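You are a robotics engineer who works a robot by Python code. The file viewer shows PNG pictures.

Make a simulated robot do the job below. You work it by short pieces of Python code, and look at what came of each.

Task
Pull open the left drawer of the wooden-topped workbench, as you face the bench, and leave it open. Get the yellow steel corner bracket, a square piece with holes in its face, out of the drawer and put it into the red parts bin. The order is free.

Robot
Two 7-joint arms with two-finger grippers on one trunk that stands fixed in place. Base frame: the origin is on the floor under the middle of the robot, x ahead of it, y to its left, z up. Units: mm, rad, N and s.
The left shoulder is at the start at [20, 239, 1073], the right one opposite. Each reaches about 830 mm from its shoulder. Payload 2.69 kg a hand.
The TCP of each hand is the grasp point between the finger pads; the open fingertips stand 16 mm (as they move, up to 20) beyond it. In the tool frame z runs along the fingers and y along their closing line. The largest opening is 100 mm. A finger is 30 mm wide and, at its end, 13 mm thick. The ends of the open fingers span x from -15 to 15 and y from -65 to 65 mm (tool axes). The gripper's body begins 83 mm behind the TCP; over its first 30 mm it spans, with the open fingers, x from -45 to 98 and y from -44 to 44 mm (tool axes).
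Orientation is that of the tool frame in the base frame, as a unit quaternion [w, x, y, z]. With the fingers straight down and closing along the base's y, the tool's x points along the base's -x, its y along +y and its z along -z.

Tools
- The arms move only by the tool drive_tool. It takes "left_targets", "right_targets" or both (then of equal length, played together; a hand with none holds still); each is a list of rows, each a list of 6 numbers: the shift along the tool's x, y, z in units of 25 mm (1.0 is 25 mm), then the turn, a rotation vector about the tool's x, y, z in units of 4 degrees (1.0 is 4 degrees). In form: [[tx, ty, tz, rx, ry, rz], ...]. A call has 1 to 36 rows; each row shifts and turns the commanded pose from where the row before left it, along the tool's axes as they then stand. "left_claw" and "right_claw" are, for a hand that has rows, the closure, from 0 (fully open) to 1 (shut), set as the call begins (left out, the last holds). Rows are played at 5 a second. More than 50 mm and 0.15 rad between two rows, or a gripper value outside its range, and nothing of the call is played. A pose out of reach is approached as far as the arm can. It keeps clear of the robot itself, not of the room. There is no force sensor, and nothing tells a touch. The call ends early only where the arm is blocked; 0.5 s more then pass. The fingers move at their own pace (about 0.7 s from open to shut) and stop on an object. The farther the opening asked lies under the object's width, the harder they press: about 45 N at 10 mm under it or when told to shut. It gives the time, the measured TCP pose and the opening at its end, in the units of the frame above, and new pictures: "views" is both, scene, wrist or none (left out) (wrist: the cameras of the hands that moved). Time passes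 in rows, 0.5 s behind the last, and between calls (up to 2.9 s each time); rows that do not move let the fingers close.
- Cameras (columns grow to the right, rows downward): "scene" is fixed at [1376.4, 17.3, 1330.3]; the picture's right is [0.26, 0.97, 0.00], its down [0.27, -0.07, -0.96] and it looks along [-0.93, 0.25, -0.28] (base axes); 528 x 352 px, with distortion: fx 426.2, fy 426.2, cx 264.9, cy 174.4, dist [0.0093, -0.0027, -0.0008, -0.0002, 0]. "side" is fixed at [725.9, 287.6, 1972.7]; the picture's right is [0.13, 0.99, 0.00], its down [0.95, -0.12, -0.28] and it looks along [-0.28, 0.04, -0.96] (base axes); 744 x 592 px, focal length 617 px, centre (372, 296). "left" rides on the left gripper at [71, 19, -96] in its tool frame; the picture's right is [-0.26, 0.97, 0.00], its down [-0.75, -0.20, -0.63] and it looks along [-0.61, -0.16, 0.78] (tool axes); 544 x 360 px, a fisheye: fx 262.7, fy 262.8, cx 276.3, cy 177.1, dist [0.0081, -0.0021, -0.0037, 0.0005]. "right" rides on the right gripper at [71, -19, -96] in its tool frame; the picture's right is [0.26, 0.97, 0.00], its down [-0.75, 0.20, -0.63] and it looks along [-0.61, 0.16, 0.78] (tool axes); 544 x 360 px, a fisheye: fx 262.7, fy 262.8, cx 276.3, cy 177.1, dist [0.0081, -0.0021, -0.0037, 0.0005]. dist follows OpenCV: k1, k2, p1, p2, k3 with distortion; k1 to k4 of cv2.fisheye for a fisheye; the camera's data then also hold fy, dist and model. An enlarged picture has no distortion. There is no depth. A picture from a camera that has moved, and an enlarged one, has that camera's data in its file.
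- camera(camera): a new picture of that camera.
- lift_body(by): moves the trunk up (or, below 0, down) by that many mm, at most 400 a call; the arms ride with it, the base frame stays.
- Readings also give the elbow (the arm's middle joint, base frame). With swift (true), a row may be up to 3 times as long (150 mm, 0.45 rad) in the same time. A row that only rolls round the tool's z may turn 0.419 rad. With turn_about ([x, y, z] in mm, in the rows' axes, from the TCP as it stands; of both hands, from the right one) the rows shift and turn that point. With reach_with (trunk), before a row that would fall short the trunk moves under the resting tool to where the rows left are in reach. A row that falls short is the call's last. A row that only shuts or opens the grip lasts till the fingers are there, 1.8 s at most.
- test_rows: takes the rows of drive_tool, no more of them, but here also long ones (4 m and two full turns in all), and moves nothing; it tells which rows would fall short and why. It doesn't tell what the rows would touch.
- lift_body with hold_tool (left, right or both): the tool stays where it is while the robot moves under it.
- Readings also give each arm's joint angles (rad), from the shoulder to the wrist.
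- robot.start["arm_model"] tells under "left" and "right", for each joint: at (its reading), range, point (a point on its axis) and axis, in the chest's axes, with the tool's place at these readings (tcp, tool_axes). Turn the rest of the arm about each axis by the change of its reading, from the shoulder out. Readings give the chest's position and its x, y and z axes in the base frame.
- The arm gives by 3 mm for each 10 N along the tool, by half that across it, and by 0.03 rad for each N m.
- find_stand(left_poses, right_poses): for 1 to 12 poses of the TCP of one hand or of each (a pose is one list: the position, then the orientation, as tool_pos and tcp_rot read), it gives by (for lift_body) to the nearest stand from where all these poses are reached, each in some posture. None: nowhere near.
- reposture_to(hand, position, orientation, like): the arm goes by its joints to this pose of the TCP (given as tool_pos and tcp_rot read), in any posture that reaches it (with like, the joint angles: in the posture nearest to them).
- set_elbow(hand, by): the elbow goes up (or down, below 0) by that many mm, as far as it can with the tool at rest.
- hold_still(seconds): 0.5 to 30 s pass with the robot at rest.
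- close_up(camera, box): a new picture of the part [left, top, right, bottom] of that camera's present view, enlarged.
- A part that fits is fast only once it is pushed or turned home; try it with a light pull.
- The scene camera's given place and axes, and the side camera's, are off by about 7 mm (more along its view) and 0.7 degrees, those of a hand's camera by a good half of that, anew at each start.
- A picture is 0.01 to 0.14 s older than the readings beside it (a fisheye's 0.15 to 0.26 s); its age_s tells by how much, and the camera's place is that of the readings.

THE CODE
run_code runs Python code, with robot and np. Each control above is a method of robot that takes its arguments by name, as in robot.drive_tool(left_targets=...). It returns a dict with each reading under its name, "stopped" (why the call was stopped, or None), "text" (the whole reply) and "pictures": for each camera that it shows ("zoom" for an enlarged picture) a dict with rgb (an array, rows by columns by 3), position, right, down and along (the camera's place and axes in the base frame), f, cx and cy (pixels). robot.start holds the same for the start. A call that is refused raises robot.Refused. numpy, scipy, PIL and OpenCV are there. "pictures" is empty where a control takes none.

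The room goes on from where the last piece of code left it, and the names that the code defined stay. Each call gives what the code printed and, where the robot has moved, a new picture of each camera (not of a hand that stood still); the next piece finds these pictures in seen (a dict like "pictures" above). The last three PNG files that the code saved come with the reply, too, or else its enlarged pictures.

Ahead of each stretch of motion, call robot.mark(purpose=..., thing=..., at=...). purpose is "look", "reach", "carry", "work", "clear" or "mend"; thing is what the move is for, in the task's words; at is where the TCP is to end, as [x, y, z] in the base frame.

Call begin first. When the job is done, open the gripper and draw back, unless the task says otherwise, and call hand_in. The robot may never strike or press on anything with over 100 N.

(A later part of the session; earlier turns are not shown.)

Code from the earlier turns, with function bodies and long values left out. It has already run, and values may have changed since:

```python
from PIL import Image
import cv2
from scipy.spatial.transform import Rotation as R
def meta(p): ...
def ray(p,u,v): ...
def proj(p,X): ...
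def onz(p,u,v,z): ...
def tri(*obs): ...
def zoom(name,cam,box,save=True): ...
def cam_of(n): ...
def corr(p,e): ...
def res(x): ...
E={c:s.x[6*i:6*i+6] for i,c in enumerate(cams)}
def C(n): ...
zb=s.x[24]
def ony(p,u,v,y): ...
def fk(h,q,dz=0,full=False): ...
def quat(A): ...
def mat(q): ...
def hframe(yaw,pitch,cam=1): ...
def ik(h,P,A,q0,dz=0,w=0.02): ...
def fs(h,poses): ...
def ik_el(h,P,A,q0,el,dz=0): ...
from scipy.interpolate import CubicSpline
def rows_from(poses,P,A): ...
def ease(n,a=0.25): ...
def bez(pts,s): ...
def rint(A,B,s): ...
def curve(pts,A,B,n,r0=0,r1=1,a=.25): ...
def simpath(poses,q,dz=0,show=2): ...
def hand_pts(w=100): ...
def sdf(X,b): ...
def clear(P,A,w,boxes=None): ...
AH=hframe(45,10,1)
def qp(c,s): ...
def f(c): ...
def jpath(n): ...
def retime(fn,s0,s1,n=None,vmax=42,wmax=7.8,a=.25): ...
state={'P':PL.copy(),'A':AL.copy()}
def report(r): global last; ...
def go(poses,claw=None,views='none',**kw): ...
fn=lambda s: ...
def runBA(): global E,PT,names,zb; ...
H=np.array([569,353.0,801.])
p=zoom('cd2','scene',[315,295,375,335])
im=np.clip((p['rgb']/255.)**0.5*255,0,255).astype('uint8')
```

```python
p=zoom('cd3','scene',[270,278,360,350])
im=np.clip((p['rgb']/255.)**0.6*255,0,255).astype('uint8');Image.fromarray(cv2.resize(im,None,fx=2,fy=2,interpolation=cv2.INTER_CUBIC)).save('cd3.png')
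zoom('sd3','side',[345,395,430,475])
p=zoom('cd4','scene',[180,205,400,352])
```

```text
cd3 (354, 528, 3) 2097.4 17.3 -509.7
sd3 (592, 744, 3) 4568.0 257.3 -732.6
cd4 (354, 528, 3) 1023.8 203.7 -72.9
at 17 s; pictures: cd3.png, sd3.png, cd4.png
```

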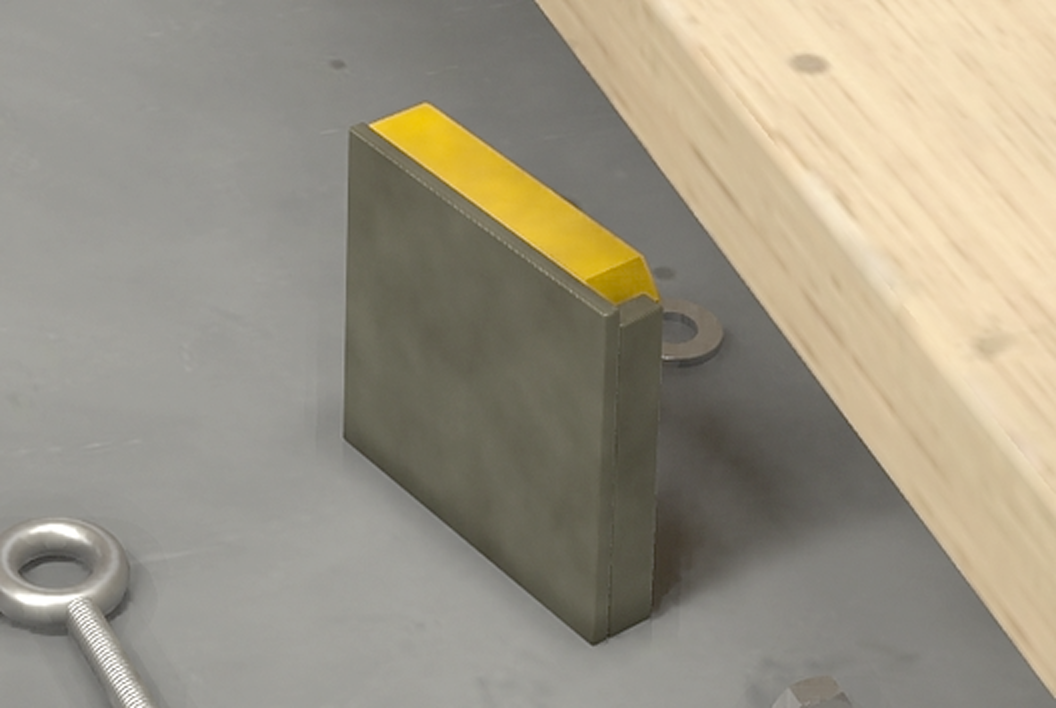

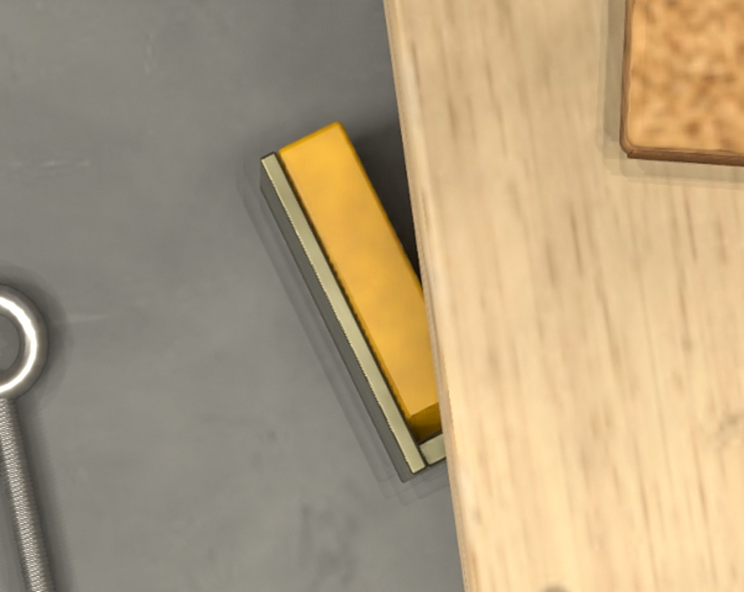

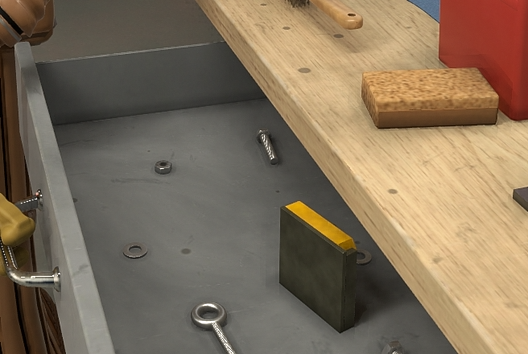

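```python
cd3,sd3=C('cd3'),C('sd3')
a=tri((cd3,350/2,127/2),(sd3,262,158));print('plate top -x',a)
b=tri((cd3,608/2,316/2),(sd3,415,475));print('plate top +x',b)
c=tri((cd3,428/2,103/2),(sd3,339,122));print('yellow top -x +y',c)
d=tri((cd3,596/2,645/2),(sd3,403,482));print('plate bottom +x',d)
print('bottom -x',onz(cd3,344/2,438/2,d[0][2]))
print('side plate top',onz(cd3,662/2,307/2,b[0][2]), 'yellow chamfer',onz(cd3,641/2,256/2,c[0][2]))
u=b[0]-a[0];print(np.linalg.norm(u),np.degrees(np.arctan2(u[1],u[0])))
print('edge',onz(sd3,384,0,zb),onz(sd3,464,590,zb))
print('drawer side top',tri((C('cd4'),36,63),(corr(seen['side'],E['side']),268,241)))
for d in(320,340,360,380):
    print(d,robot.test_rows(left_targets=rows_from(curve([state['P'],H-[0,d,0]],AH,AH,8),state['P'],state['A']))['text'])
```

```text
plate top -x (array([622.3, 299.2, 828.3]), [0.0, 0.0])
plate top +x (array([702.5, 326.3, 828.4]), [0.0, 0.0])
yellow top -x +y (array([615.9, 319.5, 827.1]), [0.1, 0.1])
plate bottom +x (array([702.5, 326.1, 749.6]), [0.3, 0.3])
bottom -x [622.80091177 298.83586262 749.6       ]
side plate top [702.67535365 338.03095223 828.4       ] yellow chamfer [683.07901967 341.82004711 827.1       ]
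84.65494669539406 18.67038028631545
edge [596.30881536 331.45719766 901.90974093] [730.36723178 331.31949443 901.90974093]
drawer side top (array([252. , 129.3, 828.3]), [7.5, 7.5])
320 every row is in reach
340 every row is in reach
360 left hand would fall short: row 6 (row 6: the arm would meet the robot's body; short by 9.0 mm and 0.0 rad; the last pose is in reach with the trunk moved by -100.0 mm; with reach_with the robot looks for a place from which the rows are in reach)
380 left hand would fall short: row 6, 7, 8 (row 6: the arm would meet the robot's body; short by 14.0 mm and 0.0 rad; no clear posture reaches the last pose from here; it does with the tool turned by [-0.14, 0.087, -0.209] rad about the base axes; with reach_with the robot looks for a place from which the rows are in reach)
at 17 s; pictures: scene, side
```

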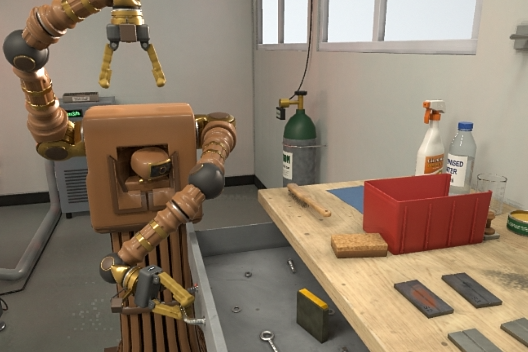

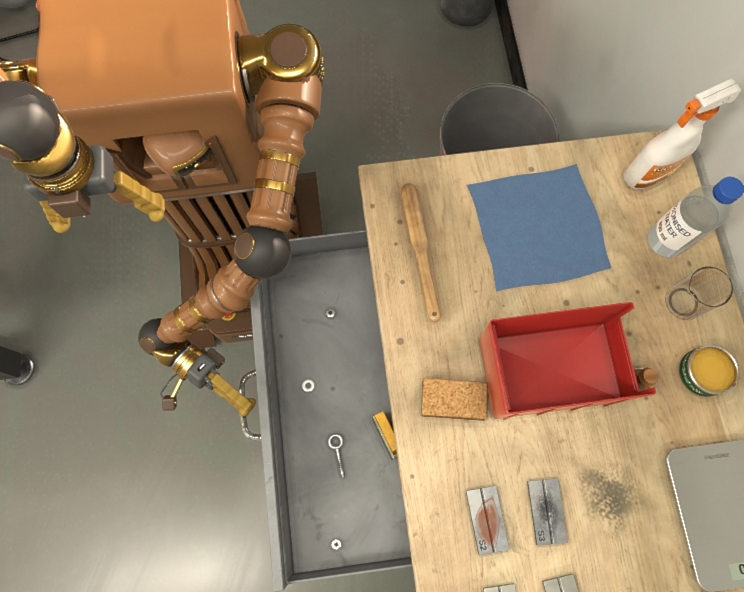

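```python
robot.mark(purpose='work',thing='left drawer',at=[567,14,799])
for d in(307,324,340):
    r=go(curve([state['P'],H-[0,d,0]],AH,AH,2))
    lag=r['left_tool_pos'][1]-state['P'][1]
    if lag>4 or r['stopped'] or r['left_width']<7.5:print('lag',lag);break
zoom('sd4','side',[320,395,405,475])
zoom('cd5','scene',[250,280,340,352])
```

```text
stopped None t 17.6 TCP [566.7  45.6 797.3] err [-2.3 -0.4 -3.7] rot err [-0.   0.3  0.1] w 9.4
 q [1.401, -0.246, 0.941, 1.065, 0.604, 1.902, 0.897] elbow [321.7, 137.3, 1004.7] chest [18.3, -0.1, 1072.2]
stopped None t 18.3 TCP [568.3  29.1 798. ] err [-0.7  0.1 -3. ] rot err [0.  0.2 0.2] w 9.4
 q [1.381, -0.3, 0.939, 0.983, 0.604, 1.887, 0.871] elbow [315.4, 118.5, 998.9] chest [18.3, -0.3, 1072.3]
stopped None t 19.6 TCP [567.8  14.3 797.7] err [-1.2  1.3 -3.3] rot err [0.  0.2 0.2] w 9.4
 q [1.257, -0.297, 1.141, 0.899, 0.337, 1.923, 0.737] elbow [302.1, 119.5, 972.8] chest [18.8, 0.5, 1074.4]
sd4 (592, 744, 3) 4568.0 442.3 -732.6
cd5 (354, 528, 3) 2099.8 115.7 -520.3
at 20 s; pictures: scene, left, side, sd4.png, cd5.png
```

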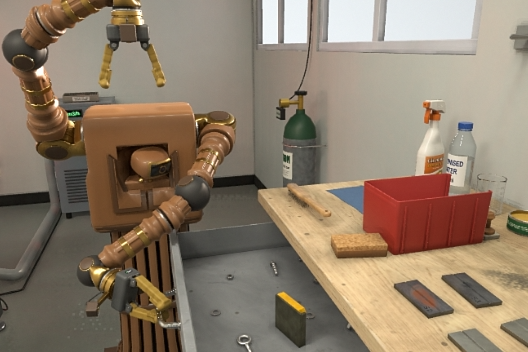

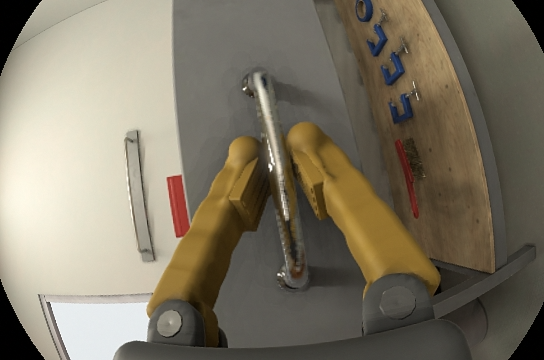

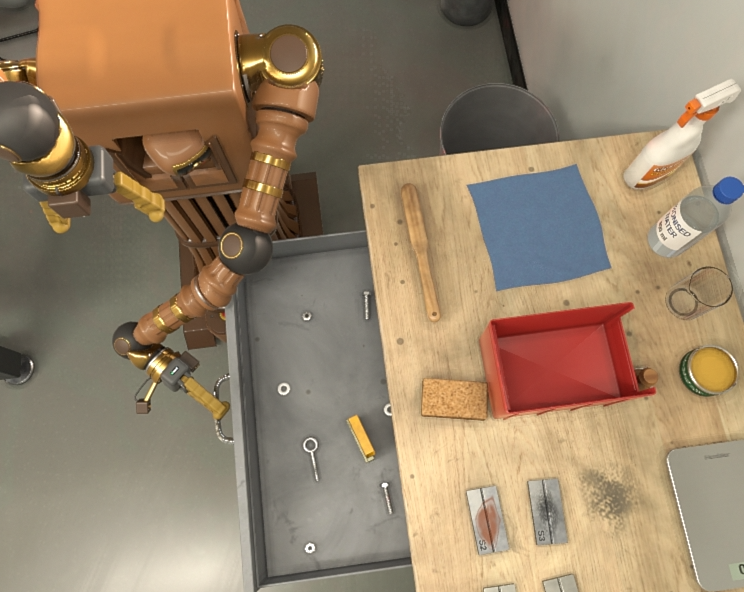

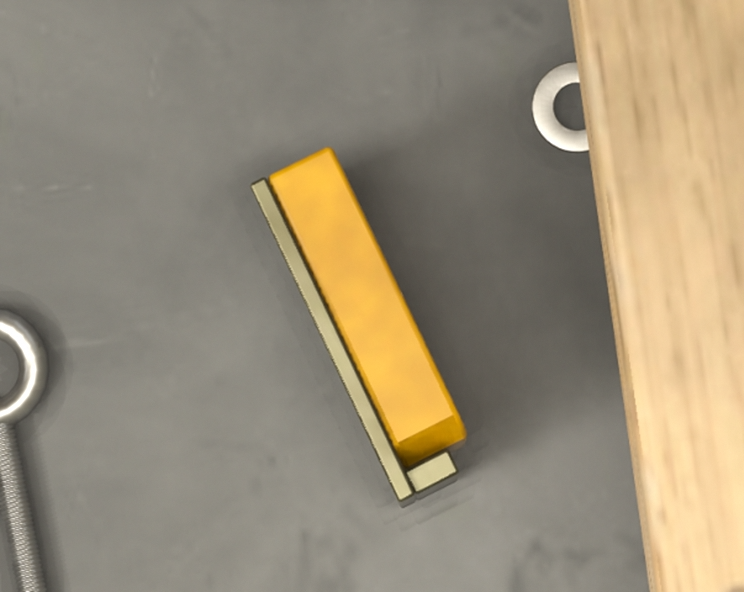

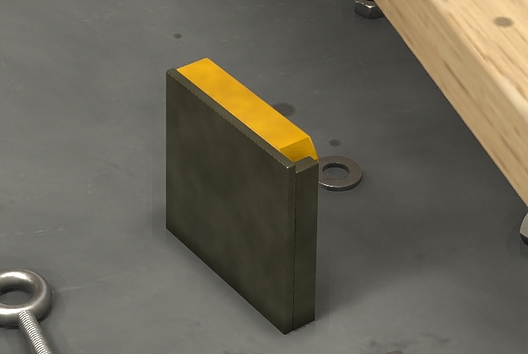

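```python
cd5,sd4=C('cd5'),C('sd4')
a=tri((cd5,167,70),(sd4,251,184));b=tri((cd5,289,169),(sd4,400,502));c=tri((cd5,207,58),(sd4,331,147));d=tri((cd5,310,137),(sd4,456,415))
print(a,b,c,d,onz(cd5,285,334,749.5),onz(cd5,166,228,749.5))
u=b[0]-a[0];u[2]=0;Lb=np.linalg.norm(u);u/=Lb;n=np.array([-u[1],u[0],0]);print('len',Lb,'az',np.degrees(np.arctan2(u[1],u[0])),'thick',(c[0]-a[0])@n,(d[0]-a[0])@n)
BC=(a[0]+b[0])/2+n*10.5;print('centre top',BC)
for k in('bin1','bin2','bin3','bin4'):print(k,PT[k].round(1))
s2=C('s2')
print('floor corners',[onz(s2,*p,zb+3).round() for p in((567,148),(612,342),(287,184))],'low front wall',[onz(s2,*p,zb+65).round() for p in((612,132),(660,322))],'lip',onz(s2,281,150,1025).round())
def boxpts(lo,hi,step=12):
    g=[np.linspace(l,h,max(2,int((h-l)/step)+2)) for l,h in zip(lo,hi)]
    X=np.array(np.meshgrid(*g)).reshape(3,-1).T
    return X[((X==lo)|(X==hi)).any(1)]
def hand_pts(w=100):
    p=[boxpts([-26,-44,-121],[26,44,-83]),boxpts([-45,-20,-121],[-26,20,-83]),boxpts([40,5,-125],[98,34,-83])]
    for t in np.linspace(0,1,10):
        o=(w/2+15)*(1-t)+(40+w*.08)*t
        p.append(np.array([[sx,sy*(o-i),20*(1-t)-80*t] for sx in(-15,15) for sy in(-1,1) for i in(0,15)]))
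    for z in np.arange(-121,-245,-15):
        p.append(np.array([[38*np.cos(a),38*np.sin(a),z] for a in np.arange(16)*np.pi/8]))
    return np.vstack(p).astype(float)
def gframe(az,t):
    az,t=np.radians([az,t]);uu=np.array([np.cos(az),np.sin(az),0]);z=uu*np.sin(t)+[0,0,-np.cos(t)];x=uu*np.cos(t)+[0,0,np.sin(t)]
    return np.array([x,np.cross(z,x),z]).T
BIN={'w-x':([515,503,900],[521,738,1027]),'w+x':([658,503,900],[664,738,1027]),'w-y':([515,503,900],[664,515,1027]),'w+y':([515,700,900],[664,725,975])}
def brk_pts(t,dep):
    A=gframe(0,t);X=boxpts([-43,-11,dep-79],[43,11,dep],20);return X@A
sh=np.array([37,239,1073.])
for t in(15,20,25,30,35):
    hp=np.vstack([hand_pts(42),brk_pts(t,20)]);best=[]
    for az in range(20,95,10):
        A=gframe(az,t);Xr=hp@A.T
        for x in range(565,615,5):
            for y in range(560,650,8):
                P=np.array([x,y,905+59.]);rch=np.linalg.norm(P-205*A[:,2]-sh)
                if rch<598:best.append((round(min(sdf(Xr+P,b).min() for b in BIN.values()),1),az,x,y,round(rch)))
    print(t,sorted(best)[::-1][:4])
```

```text
(array([622.4, 250.4, 828.6]), [0.2, 0.2]) (array([702.6, 277.4, 827.9]), [0.2, 0.2]) (array([615.8, 270.9, 827. ]), [0.1, 0.1]) (array([683.9, 293.4, 827.5]), [0.0, 0.0]) [702.3242209  277.40313533 749.5       ] [622.87244928 250.08770936 749.5       ]
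len 84.62292833505589 az 18.606236143769763 thick 21.534352874019998 21.130207086668065
centre top [659.14984413 273.85120373 828.25      ]
bin1 [ 515.   502.6 1024.7]
bin2 [ 661.4  502.5 1024.7]
bin3 [ 660.2  732.6 1023.8]
bin4 [ 516.4  733.7 1024.2]
floor corners [array([521., 728., 905.]), array([652., 727., 905.]), array([521., 537., 905.])] low front wall [array([527., 733., 967.]), array([648., 734., 967.])] lip [ 523.  509. 1025.]
15 [(np.float64(5.7), 40, 585, 576, 598), (np.float64(5.5), 50, 580, 576, 596), (np.float64(5.5), 40, 580, 584, 597), (np.float64(5.5), 40, 580, 576, 593)]
20 [(np.float64(7.6), 30, 600, 584, 596), (np.float64(7.0), 40, 595, 592, 597), (np.float64(6.3), 20, 605, 576, 598), (np.float64(6.2), 50, 590, 592, 595)]
25 [(np.float64(11.1), 50, 605, 600, 596), (np.float64(10.1), 40, 605, 608, 596), (np.float64(10.1), 40, 605, 600, 592), (np.float64(8.0), 40, 610, 600, 596)]
30 [(np.float64(10.3), 60, 605, 616, 596), (np.float64(10.0), 70, 595, 616, 597), (np.float64(7.7), 60, 600, 624, 595), (np.float64(7.7), 60, 600, 616, 591)]
35 [(np.float64(11.8), 70, 600, 632, 597), (np.float64(8.2), 60, 605, 648, 598), (np.float64(8.2), 60, 605, 640, 594), (np.float64(8.2), 60, 605, 632, 590)]
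at 20 s; pictures: none, as the robot has not moved
```

```python
for t,az,x,y in((25,50,605,600),(25,50,608,608),(25,55,606,616),(25,60,604,620),(25,70,600,620),(25,80,595,620),(30,70,600,624),(30,75,598,632),(30,80,595,632),(35,75,598,640),(20,50,598,600),(20,60,598,600)):
    A=gframe(az,t);hp=np.vstack([hand_pts(42),brk_pts(t,18)]);P=np.array([x,y,905+61.])
    print(t,az,x,y,'reach',np.linalg.norm(P-205*A[:,2]-sh).round(),{k:round(sdf(hp@A.T+P,b).min()) for k,b in BIN.items()},fs('left',[(P,A)]),fs('left',[(P+[-12,-15,135],A)]))
```

```text
25 50 605 600 reach 596.0 {'w-x': 13, 'w+x': 11, 'w-y': 12, 'w+y': 60} None 200.0
25 50 608 608 reach 603.0 {'w-x': 16, 'w+x': 8, 'w-y': 19, 'w+y': 52} None None
25 55 606 616 reach 608.0 {'w-x': 16, 'w+x': 10, 'w-y': 24, 'w+y': 42} None None
25 60 604 620 reach 612.0 {'w-x': 16, 'w+x': 12, 'w-y': 26, 'w+y': 37} None None
25 70 600 620 reach 617.0 {'w-x': 18, 'w+x': 17, 'w-y': 23, 'w+y': 36} None None
25 80 595 620 reach 623.0 {'w-x': 21, 'w+x': 24, 'w-y': 23, 'w+y': 36} None None
30 70 600 624 reach 606.0 {'w-x': 15, 'w+x': 16, 'w-y': 18, 'w+y': 32} None None
30 75 598 632 reach 614.0 {'w-x': 18, 'w+x': 19, 'w-y': 24, 'w+y': 24} None None
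30 80 595 632 reach 618.0 {'w-x': 20, 'w+x': 24, 'w-y': 24, 'w+y': 24} None None
35 75 598 640 reach 606.0 {'w-x': 15, 'w+x': 19, 'w-y': 21, 'w+y': 16} None None
20 50 598 600 reach 607.0 {'w-x': 12, 'w+x': 19, 'w-y': 18, 'w+y': 60} None None
20 60 598 600 reach 612.0 {'w-x': 15, 'w+x': 18, 'w-y': 14, 'w+y': 57} None None
at 20 s; pictures: scene, side
```

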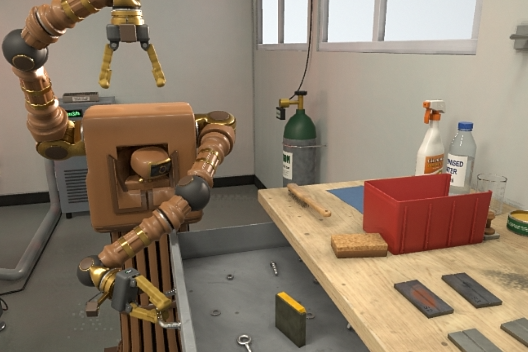

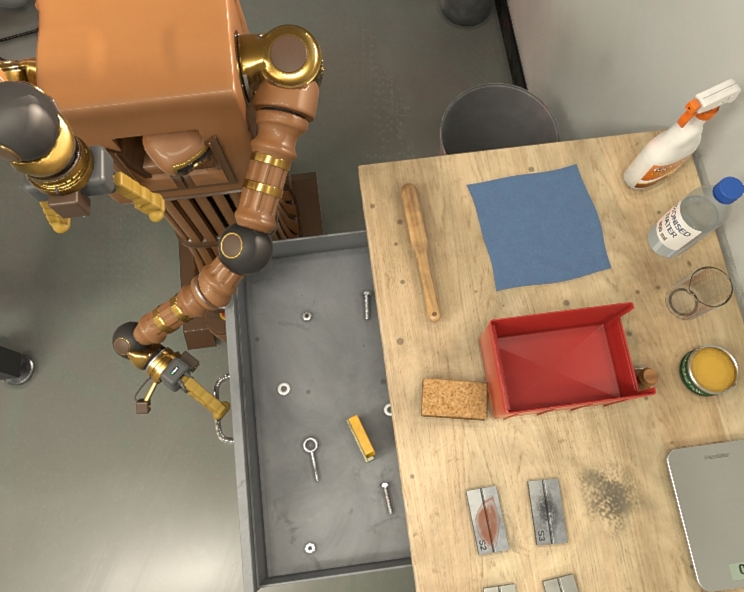

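```python
q=np.array(last['left_joint angles'])
print('model',fk('left',q)[0].round(1),'read',last['left_tool_pos'],last['chest position'],last['chest axes'],fk('left',q,0,True)[2][3].round(1),last['left_elbow'])
print(np.degrees(R.from_matrix(fk('left',q)[1]@mat(last['left_tcp_rot']).T).as_rotvec()))
for j4 in(0.035,.2,.35,.5,.65,.8,.9):
    q2=q.copy();q2[3]=j4;pts=fk('left',q2,0,True)[2];print(j4,np.linalg.norm(pts[5]-pts[1]).round(1),end='; ')
print()
K1=(np.array([575,-35,808.]),hframe(62,12));K2=(np.array([585,-30,900.]),hframe(72,25))
base=[K1,K2,(np.array([610,200,930.]),gframe(18.6,35)),(np.array([600,350,1080.]),gframe(30,30))]
print(robot.test_rows(left_targets=rows_from(base,state['P'],state['A']))['text'])
A=gframe(60,30)
out=base+[(np.array([560,540,1090.]),A)]+[(np.array([570,590,965.])+np.array([.86,.5,0])*s,A) for s in range(0,80,5)]
for i,(P,A_) in enumerate(out):print(i+1,np.linalg.norm(P-205*A_[:,2]-sh).round(),end='; ')
print(robot.test_rows(left_targets=rows_from(out,state['P'],state['A']))['text'])
```

```text
model [567.   13.4 797.4] read [567.8, 14.3, 797.7] [18.8, 0.5, 1074.4] [[0.9998, 0.0, -0.0183], [0.0, 1.0, 0.0], [0.0183, 0.0, 0.9998]] [319.  117.9 963.9] [302.1, 119.5, 972.8]
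[-0.11029579 -0.1537032  -0.07980679]
0.035 621.0; 0.2 622.8; 0.35 620.9; 0.5 615.4; 0.65 606.5; 0.8 594.2; 0.9 584.1; 
every row is in reach
1 561.0; 2 502.0; 3 469.0; 4 512.0; 5 553.0; 6 553.0; 7 558.0; 8 563.0; 9 568.0; 10 573.0; 11 578.0; 12 582.0; 13 587.0; 14 592.0; 15 597.0; 16 602.0; 17 607.0; 18 612.0; 19 617.0; 20 622.0; 21 627.0; left hand would fall short: row 19, 20, 21 (row 19: the arm is stretched; short by 7.0 mm and 0.0 rad; no clear posture reaches the last pose from here; it does with the tool turned by [0.454, -0.262, 0.0] rad about the base axes; with reach_with the robot looks for a place from which the rows are in reach)
at 20 s; pictures: scene, side
```

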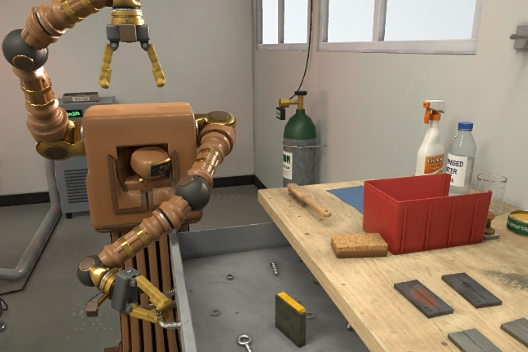

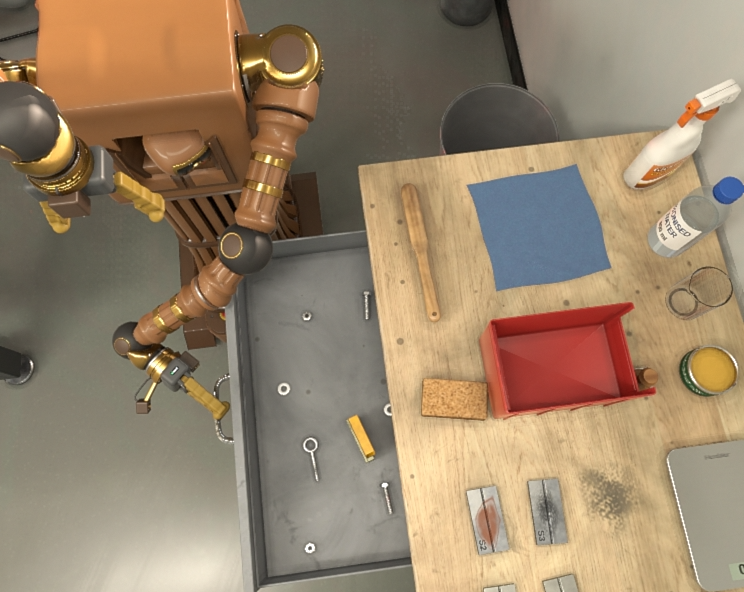

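```python
from scipy.spatial.transform import RotationSpline
DR={'front':([245,42,735],[892,68,860]),'floor':([250,60,735],[890,500,750]),'top':([149,331,863],[2000,1000,903]),'cork':([570,385,900],[650,502,940]),'brush':([180,395,900],[490,445,952]),'bin':([513,500,900],[664,738,1027])}
HB={'bar':([503,2,793],[638,45,806])}
TILT=30;AG=gframe(18.6,TILT);G=np.array([BC[0],BC[1],808.])-3*u
preG=G-85*AG[:,2]
def spline(keys,ts=None):
    Ps=np.array([k[0] for k in keys]);Rs=R.from_matrix(np.array([k[1] for k in keys]))
    if ts is None:
        d=[np.linalg.norm(Ps[i+1]-Ps[i])/42+np.degrees((Rs[i].inv()*Rs[i+1]).magnitude())/16 for i in range(len(keys)-1)];ts=np.r_[0,np.cumsum(np.array(d)**.8)]
    ts=np.array(ts)/ts[-1];cs=CubicSpline(ts,Ps,bc_type='natural');rs=RotationSpline(ts,Rs)
    return lambda s:(cs(s),rs(s).as_matrix())
def check(poses,q,w,boxes,dz=0,extra=None,show=1):
    hp=hand_pts(w)
    if extra is not None:hp=np.vstack([hp,extra])
    for i,(P,A) in enumerate(poses):
        q,e,ea=ik('left',P,A,q,dz);pts=fk('left',q,dz,True)[2]
        seg=np.array([pts[3]*(1-s)+pts[5]*s for s in np.linspace(0,1,15)])
        cl={k:round(min(sdf(hp@A.T+P,b).min(),sdf(seg,b).min()-40)) for k,b in boxes.items()}
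        if i%show==0 or i==len(poses)-1:print(i,P.round(),q.round(2),'rch',np.linalg.norm(pts[5]-pts[1]).round(),{k:v for k,v in cl.items() if v<70})
    return q
A0=state['A'];A1=hframe(62,12);A2=rint(hframe(72,20),AG,.12);A3=rint(hframe(72,20),AG,.45);A4=rint(hframe(72,20),AG,.85)
keys=[(state['P'],A0),(np.array([574,-28,812.]),A1),(np.array([582,-28,880.]),A2),(np.array([598,60,935.]),A3),(np.array([608,195,922.]),A4),(preG,AG)]
f4=spline(keys);p4=retime(f4,0,1,vmax=36,a=.25)
q=check(p4,np.array(last['left_joint angles']),50,{**DR,**HB})
check([(G,AG)],q,50,DR)
print(robot.test_rows(left_targets=rows_from(p4+[(G,AG)],state['P'],state['A']))['text'])
```

```text
0 [570.   8. 801.] [ 1.27 -0.29  1.14  0.93  0.33  1.91  0.75] rch 581.0 {'front': 0, 'floor': 39, 'bar': 13}
1 [571.  -1. 802.] [ 1.28 -0.28  1.14  0.98  0.31  1.89  0.77] rch 576.0 {'front': 8, 'floor': 49, 'bar': 13}
2 [572. -13. 804.] [ 1.29 -0.26  1.14  1.05  0.28  1.85  0.81] rch 567.0 {'front': 19, 'floor': 62, 'bar': 14}
3 [574. -26. 810.] [ 1.32 -0.22  1.15  1.14  0.25  1.81  0.87] rch 555.0 {'front': 25, 'bar': 18}
4 [575. -36. 824.] [ 1.34 -0.18  1.2   1.23  0.23  1.78  0.94] rch 541.0 {'front': 34, 'bar': 28}
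5 [577. -39. 839.] [ 1.36 -0.14  1.27  1.3   0.23  1.76  1.01] rch 530.0 {'front': 39, 'bar': 39}
6 [579. -38. 857.] [ 1.38 -0.09  1.35  1.36  0.25  1.75  1.06] rch 519.0 {'front': 36, 'bar': 45}
7 [581. -30. 876.] [ 1.4  -0.04  1.44  1.43  0.29  1.75  1.11] rch 508.0 {'front': 34, 'bar': 53}
8 [586. -12. 899.] [1.41 0.03 1.54 1.49 0.34 1.76 1.14] rch 495.0 {'front': 37, 'bar': 64}
9 [592.  17. 919.] [1.43 0.11 1.62 1.55 0.42 1.78 1.14] rch 485.0 {'front': 46}
10 [597.  50. 932.] [1.44 0.19 1.69 1.58 0.49 1.79 1.13] rch 478.0 {'front': 40}
11 [600.  85. 939.] [1.44 0.28 1.76 1.61 0.56 1.79 1.12] rch 472.0 {'front': 43}
12 [603. 120. 940.] [1.42 0.37 1.83 1.64 0.63 1.77 1.13] rch 467.0 {'front': 51, 'brush': 62}
13 [605. 156. 935.] [1.39 0.46 1.89 1.65 0.7  1.74 1.13] rch 465.0 {'front': 69, 'brush': 42}
14 [608. 190. 924.] [1.36 0.54 1.94 1.64 0.75 1.7  1.13] rch 466.0 {'brush': 27}
15 [610. 218. 910.] [1.32 0.6  1.98 1.63 0.79 1.65 1.12] rch 469.0 {'top': 67, 'brush': 18}
16 [613. 238. 897.] [1.29 0.64 1.99 1.6  0.82 1.61 1.1 ] rch 474.0 {'top': 47, 'brush': 13}
17 [615. 252. 887.] [1.27 0.66 2.   1.58 0.83 1.58 1.09] rch 478.0 {'top': 34, 'brush': 9}
18 [616. 259. 882.] [1.26 0.67 2.01 1.57 0.84 1.56 1.08] rch 480.0 {'top': 26, 'brush': 8}
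0 [656. 273. 808.] [1.19 0.59 1.97 1.31 0.78 1.35 1.  ] rch 528.0 {'floor': 33, 'top': 22, 'brush': -17}
every row is in reach
at 20 s; pictures: scene, side
```

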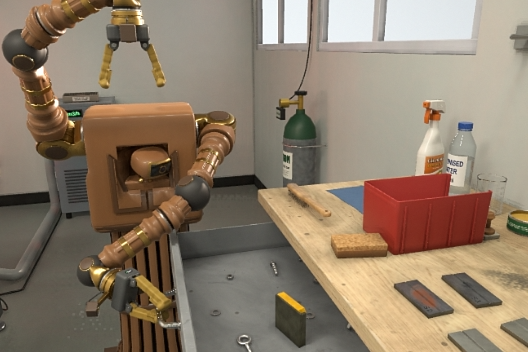

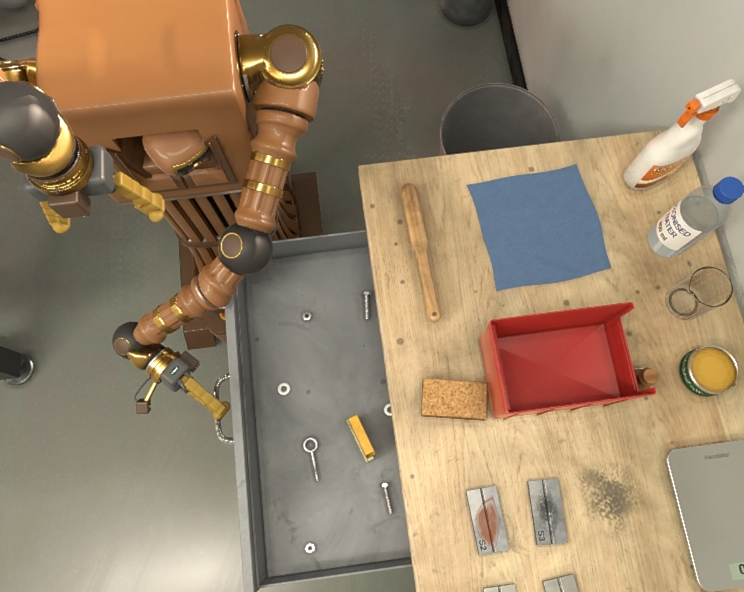

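```python
K1P=np.array([574,-36,808.]);A1=hframe(62,12)
p4a=curve([state['P'],K1P],state['A'],A1,5,a=.35)
q1=check(p4a,np.array(last['left_joint angles']),50,{**DR,**HB})
for dz in(110,140):
    print('dz',dz)
    st=K1P+[0,0,dz]
    f5=lambda s:(bez([st,[590,60,st[2]+10],[600,230,945],preG],s),rint(A1,AG,min(1,s/.9)))
    p5=retime(f5,0,1,vmax=36)
    q=check(p5,q1,50,{**DR,**HB},dz=dz,show=3)
    q=check([(G,AG)],q,50,DR,dz=dz);print('elbow',fk('left',q,dz,True)[2][3].round())
    AB=gframe(70,30);B=np.array([600,624,964.])
    keys=[(G,AG),(G+[-10,-4,110],AG),(np.array([610,380,1070.]),rint(AG,AB,.45)),(np.array([588,560,1105.]),rint(AG,AB,.95)),(B+[-6,-16,90],AB),(B,AB)]
    p6=retime(spline(keys),0,1,vmax=36)
    check(p6,q,22,{**{k:v for k,v in DR.items() if k!='bin'},**BIN},dz=dz,extra=brk_pts(30,20),show=2)
```

```text
0 [570.   7. 802.] [ 1.27 -0.29  1.15  0.93  0.33  1.91  0.75] rch 581.0 {'front': 0, 'floor': 40, 'bar': 13}
1 [571.  -5. 804.] [ 1.28 -0.28  1.15  0.99  0.31  1.88  0.78] rch 574.0 {'front': 12, 'floor': 54, 'bar': 14}
2 [572. -18. 805.] [ 1.29 -0.26  1.15  1.04  0.28  1.84  0.82] rch 568.0 {'front': 23, 'floor': 68, 'bar': 14}
3 [573. -30. 807.] [ 1.3  -0.25  1.15  1.08  0.25  1.81  0.86] rch 562.0 {'front': 26, 'bar': 15}
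4 [574. -36. 808.] [ 1.31 -0.25  1.15  1.1   0.24  1.79  0.87] rch 560.0 {'front': 26, 'bar': 17}
dz 110
0 [575. -28. 919.] [ 1.31 -0.22  1.17  1.13  0.25  1.79  0.9 ] rch 555.0 {'front': 66}
3 [585.  48. 926.] [1.34 0.05 1.36 1.39 0.33 1.79 1.05] rch 515.0 {'front': 20}
6 [596. 144. 927.] [1.31 0.37 1.56 1.58 0.48 1.67 1.17] rch 478.0 {'front': 58}
9 [607. 224. 912.] [1.24 0.61 1.75 1.59 0.69 1.46 1.21] rch 478.0 {'top': 62}
12 [616. 259. 882.] [1.18 0.67 1.81 1.49 0.77 1.31 1.19] rch 496.0 {'top': 26}
0 [656. 273. 808.] [1.12 0.53 1.79 1.12 0.75 1.07 1.07] rch 556.0 {'floor': 33, 'top': 22, 'brush': 61}
elbow [ 302.  376. 1056.]
0 [656. 272. 816.] [1.13 0.54 1.79 1.15 0.76 1.09 1.07] rch 553.0 {'floor': 7, 'top': 23, 'brush': 64}
2 [653. 268. 851.] [1.17 0.58 1.8  1.24 0.78 1.17 1.08] rch 539.0 {'floor': 42, 'top': 31}
4 [647. 268. 911.] [1.25 0.63 1.83 1.36 0.83 1.3  1.08] rch 520.0 {'top': 31}
6 [636. 288. 977.] [1.34 0.69 1.88 1.45 0.89 1.45 1.12] rch 504.0 {'top': 22, 'cork': 69}
8 [ 623.  330. 1031.] [1.42 0.75 1.92 1.47 0.93 1.6  1.18] rch 499.0 {'top': 69, 'cork': 39}
10 [ 609.  385. 1073.] [1.49 0.81 1.95 1.44 0.94 1.71 1.23] rch 505.0 {}
12 [ 597.  448. 1104.] [1.55 0.86 1.96 1.34 0.93 1.78 1.24] rch 522.0 {'w+x': 42, 'w-y': 23}
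14 [ 589.  516. 1116.] [1.59 0.89 1.96 1.18 0.89 1.78 1.21] rch 548.0 {'w-x': 53, 'w+x': 50, 'w-y': 30}
16 [ 590.  581. 1091.] [1.57 0.89 1.94 0.97 0.86 1.67 1.15] rch 577.0 {'w-x': 43, 'w+x': 43, 'w-y': 22}
18 [ 596.  615. 1034.] [1.49 0.86 1.93 0.81 0.85 1.5  1.12] rch 593.0 {'w-x': 40, 'w+x': 30, 'w-y': 56, 'w+y': 41}
20 [599. 622. 987.] [1.41 0.84 1.93 0.75 0.86 1.4  1.12] rch 599.0 {'top': 25, 'w-x': 24, 'w+x': 27, 'w-y': 27, 'w+y': 33}
22 [600. 624. 964.] [1.38 0.83 1.93 0.71 0.86 1.35 1.13] rch 602.0 {'top': 2, 'w-x': 15, 'w+x': 26, 'w-y': 17, 'w+y': 32}
dz 140
0 [575. -28. 949.] [ 1.31 -0.22  1.17  1.13  0.25  1.79  0.9 ] rch 555.0 {}
3 [585.  48. 951.] [1.33 0.05 1.35 1.38 0.33 1.79 1.06] rch 516.0 {'front': 45}
6 [596. 145. 941.] [1.29 0.37 1.55 1.56 0.46 1.65 1.18] rch 482.0 {'front': 66}
9 [607. 225. 915.] [1.21 0.6  1.72 1.55 0.66 1.41 1.23] rch 484.0 {'top': 62}
12 [616. 259. 882.] [1.14 0.66 1.78 1.45 0.75 1.24 1.21] rch 504.0 {'top': 26}
0 [656. 273. 808.] [1.09 0.49 1.76 1.04 0.74 1.   1.07] rch 568.0 {'floor': 33, 'top': 22}
elbow [ 302.  365. 1075.]
0 [656. 272. 816.] [1.1  0.51 1.76 1.07 0.75 1.02 1.08] rch 564.0 {'floor': 7, 'top': 23}
2 [653. 268. 851.] [1.14 0.55 1.77 1.18 0.77 1.11 1.09] rch 549.0 {'floor': 42, 'top': 31}
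4 [647. 268. 911.] [1.21 0.61 1.8  1.32 0.81 1.24 1.1 ] rch 526.0 {'top': 31}
6 [636. 288. 977.] [1.3  0.69 1.84 1.43 0.87 1.4  1.14] rch 507.0 {'top': 22, 'cork': 69}
8 [ 623.  330. 1031.] [1.38 0.76 1.89 1.48 0.91 1.54 1.21] rch 498.0 {'top': 69, 'cork': 39}
10 [ 609.  385. 1073.] [1.44 0.83 1.92 1.46 0.93 1.66 1.26] rch 502.0 {}
12 [ 597.  448. 1104.] [1.5  0.88 1.94 1.37 0.93 1.73 1.28] rch 517.0 {'w+x': 42, 'w-y': 23}
14 [ 589.  516. 1116.] [1.53 0.91 1.94 1.22 0.9  1.73 1.26] rch 543.0 {'w-x': 53, 'w+x': 50, 'w-y': 30}
16 [ 590.  581. 1091.] [1.51 0.9  1.93 1.   0.87 1.62 1.19] rch 573.0 {'w-x': 43, 'w+x': 43, 'w-y': 22}
18 [ 596.  615. 1034.] [1.44 0.87 1.92 0.81 0.86 1.45 1.15] rch 593.0 {'w-x': 40, 'w+x': 30, 'w-y': 56, 'w+y': 41}
20 [599. 622. 987.] [1.36 0.83 1.91 0.72 0.87 1.34 1.14] rch 601.0 {'top': 25, 'w-x': 24, 'w+x': 27, 'w-y': 27, 'w+y': 33}
22 [600. 624. 964.] [1.33 0.81 1.91 0.67 0.87 1.29 1.14] rch 605.0 {'top': 2, 'w-x': 15, 'w+x': 26, 'w-y': 17, 'w+y': 32}
at 20 s; pictures: none, as the robot has not moved
```

```python
print(robot.test_rows(left_targets=rows_from(p4a,state['P'],state['A']))['text'])
robot.mark(purpose='clear',thing='handle of the left drawer',at=[574,-36,808])
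r=go([(state['P'],state['A'])],claw=0.52)
assert r['left_width']>40
r=go(p4a)
assert not r['stopped'] and r['left_tool_pos'][1]<-30
robot.mark(purpose='reach',thing='yellow steel corner bracket',at=[float(v) for v in G.round()])
r=robot.lift_body(by=125);DZ=125
state['P']=state['P']+[0,0,125];report(r)
st=state['P'].copy()
f5=lambda s:(bez([st,[590,60,st[2]+15],[600,230,950],preG],s),rint(A1,AG,min(1,s/.9)))
p5=retime(f5,0,1,vmax=36)
check(p5,np.array(r['left_joint angles']),50,{**DR,**HB},dz=DZ,show=2)
t=robot.test_rows(left_targets=rows_from(p5+[(G,AG)],state['P'],state['A']))['text'];print(t)
if 'every row' in t and np.linalg.norm(np.array(r['left_tool_pos'])-st)<10: r=go(p5)
```

```text
every row is in reach
stopped None t 21.2 TCP [567.8  13.7 799.3] err [-1.2  0.7 -1.7] rot err [0.  0.2 0.2] w 48.1
 q [1.258, -0.302, 1.14, 0.888, 0.339, 1.918, 0.733] elbow [301.1, 118.1, 970.4] chest [18.0, -0.7, 1074.5]
stopped None t 22.8 TCP [572.4 -36.5 805.2] err [-1.6 -0.5 -2.8] rot err [-0.1 -0.2 -0. ] w 48.1
 q [1.304, -0.255, 1.138, 1.091, 0.246, 1.784, 0.887] elbow [311.5, 128.3, 982.9] chest [18.0, -0.6, 1074.5]
stopped None t 24.9 TCP [573.6 -35.7 929.3] err [-0.4  0.3 -3.7] rot err [ 0.  -0.1 -0.1] w 48.1
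 q [1.307, -0.255, 1.134, 1.101, 0.253, 1.792, 0.89] elbow [311.4, 135.3, 1106.6] chest [19.8, 0.9, 1197.7]
0 [575. -28. 934.] [ 1.32 -0.22  1.16  1.13  0.27  1.79  0.9 ] rch 555.0 {}
2 [581.  16. 939.] [ 1.34 -0.06  1.28  1.29  0.32  1.8   1.  ] rch 530.0 {'front': 45}
4 [589.  81. 942.] [1.35 0.16 1.41 1.47 0.39 1.76 1.11] rch 500.0 {'front': 37}
6 [596. 145. 938.] [1.32 0.37 1.54 1.58 0.49 1.66 1.18] rch 479.0 {'front': 65}
8 [603. 202. 925.] [1.27 0.55 1.67 1.6  0.61 1.51 1.22] rch 475.0 {}
10 [610. 242. 904.] [1.21 0.65 1.77 1.53 0.76 1.35 1.23] rch 488.0 {'top': 43}
12 [616. 259. 882.] [1.17 0.67 1.78 1.47 0.77 1.27 1.2 ] rch 500.0 {'top': 26}
every row is in reach
stopped None t 28.4 TCP [615.9 259.7 879.2] err [-0.1  0.4 -2.4] rot err [ 0.2 -0.2 -0.1] w 48.1
 q [1.192, 0.675, 1.742, 1.482, 0.777, 1.257, 1.225] elbow [269.9, 418.5, 1103.3] chest [19.7, 0.9, 1197.4]
at 28 s; pictures: scene, right, left, side
```

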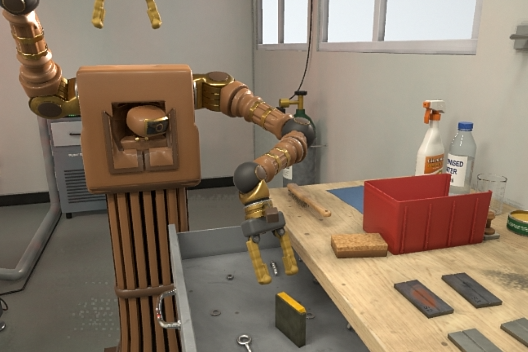

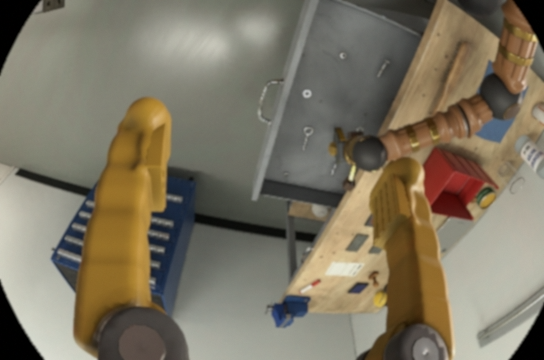

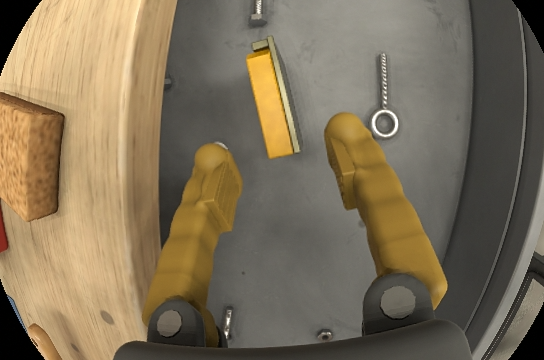

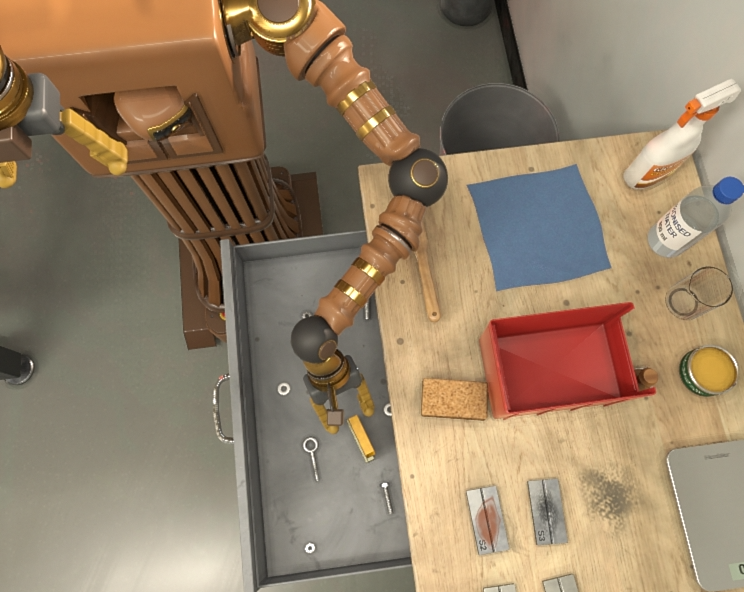

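```python
p=zoom('lb1','left',[205,25,345,165]);pc=C('lb1')
for nm,X in(('a',a[0]),('b',b[0]),('c',c[0]),('d',d[0])):print(nm,proj(pc,X).round(),proj(p,X).round())
zoom('cb1','scene',[225,190,345,352])
```

```text
lb1 (544, 544, 3) 871.6 276.9 584.1
a [381. 513.] [364. 492.]
b [289.  69.] [263.  29.]
c [278. 533.] [256. 514.]
d [198. 171.] [169. 136.]
cb1 (354, 528, 3) 932.6 219.9 -34.3
at 28 s; pictures: lb1.png, cb1.png
```

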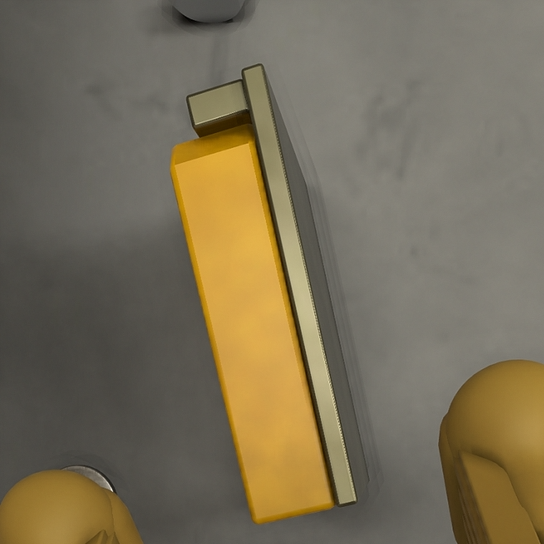

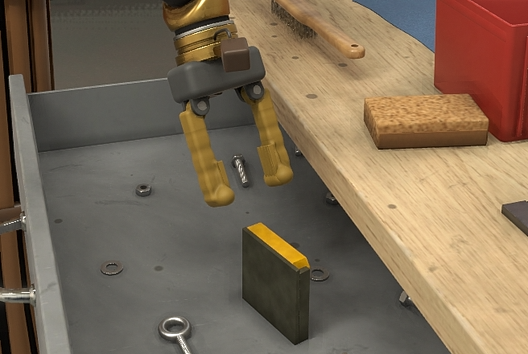

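```python
obs=[onz(pc,355,504,828.3),onz(pc,264,64,828.3),onz(pc,254,524,827.3),onz(pc,171,166,827.3)]
print(np.round(obs,1),[round((o-x[0])@n,1) for o,x in zip(obs,(a,b,c,d))])
G2=G+n*2.5+[0,0,2.0]
print(check([(G2,AG)],np.array(last['left_joint angles']),48,DR,dz=DZ))
robot.mark(purpose='reach',thing='yellow steel corner bracket',at=[float(v) for v in G2.round()])
r=go(curve([state['P'],G2-35*AG[:,2],G2],AG,AG,6,a=.35))
assert np.linalg.norm(np.array(r['left_tool_pos'])-G2)<6
zoom('lb2','left',[190,60,400,300])
zoom('cb2','scene',[235,220,335,352])
```

```text
[[623.6 255.8 828.3]
 [703.1 282.2 828.3]
 [617.1 275.9 827.3]
 [684.5 298.9 827.3]] [np.float64(4.8), np.float64(4.4), np.float64(4.3), np.float64(5.0)]
0 [656. 275. 810.] [1.13 0.53 1.72 1.09 0.78 1.03 1.09] rch 560.0 {'floor': 35, 'top': 20}
[1.12621944 0.52697388 1.72333162 1.09344585 0.77647224 1.0255933  1.09207515]
stopped None t 30.1 TCP [653.6 277.8 808. ] err [-1.9  2.5 -2. ] rot err [ 0.2 -0.1 -0.2] w 48.1
 q [1.11, 0.536, 1.74, 1.114, 0.756, 1.035, 1.096] elbow [283.7, 380.0, 1074.0] chest [20.9, 0.6, 1200.0]
lb2 (544, 544, 3) 509.4 224.8 264.1
cb2 (354, 528, 3) 1144.5 209.9 -122.5
at 30 s; pictures: scene, left, side, lb2.png, cb2.png
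```

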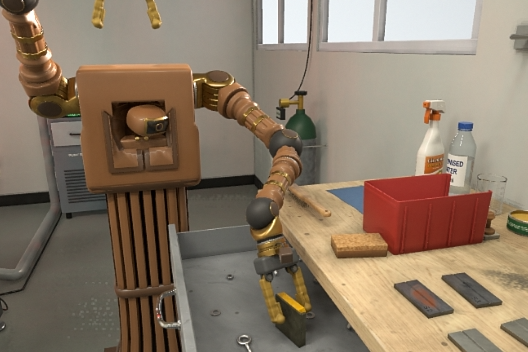

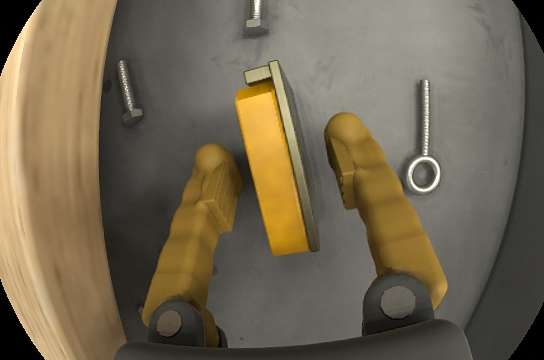

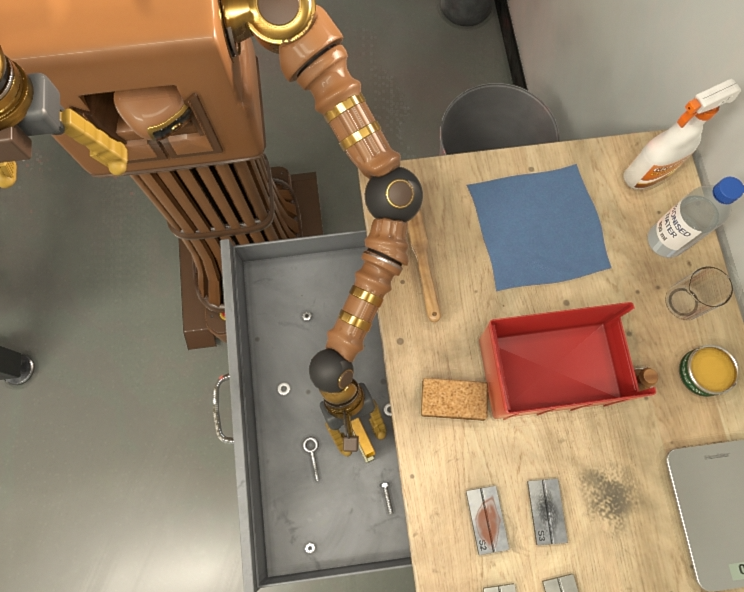

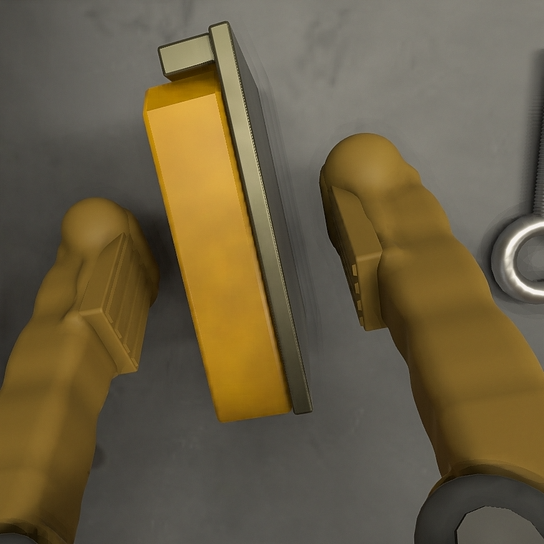

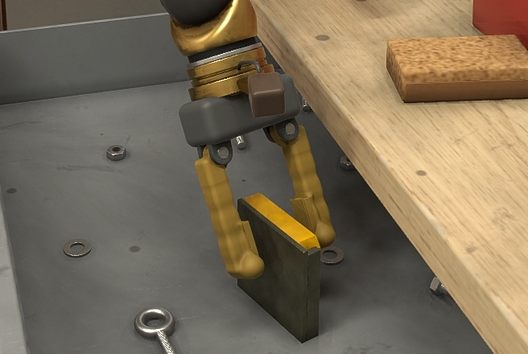

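```python
r=go([(state['P'],AG)],claw=1.0)
Pg=np.array(r['left_tool_pos']);Ag=mat(r['left_tcp_rot'])
assert 15<r['left_width']<25
robot.mark(purpose='carry',thing='yellow steel corner bracket',at=[600,624,964])
r=go(curve([state['P'],state['P']+[-2,-1,18]],AG,AG,3))
zoom('lb3','left',[190,40,400,300])
zoom('cb3','scene',[235,250,335,352])
```

```text
stopped None t 30.8 TCP [652.9 276.5 808.3] err [-2.6  1.2 -1.7] rot err [ 0.2 -0.1 -0.2] w 22.5
 q [1.11, 0.536, 1.74, 1.117, 0.756, 1.035, 1.098] elbow [284.0, 377.6, 1073.8] chest [21.0, 0.5, 1200.0]
stopped None t 32.0 TCP [650.7 274.5 827.6] err [-2.8  0.2 -0.4] rot err [ 0.   0.  -0.1] w 22.5
 q [1.134, 0.564, 1.742, 1.18, 0.768, 1.082, 1.11] elbow [283.5, 387.3, 1084.0] chest [21.4, 0.8, 1200.0]
lb3 (544, 544, 3) 463.0 228.1 289.7
cb3 (354, 528, 3) 1482.1 194.0 -263.1
at 32 s; pictures: scene, left, side, lb3.png, cb3.png
```

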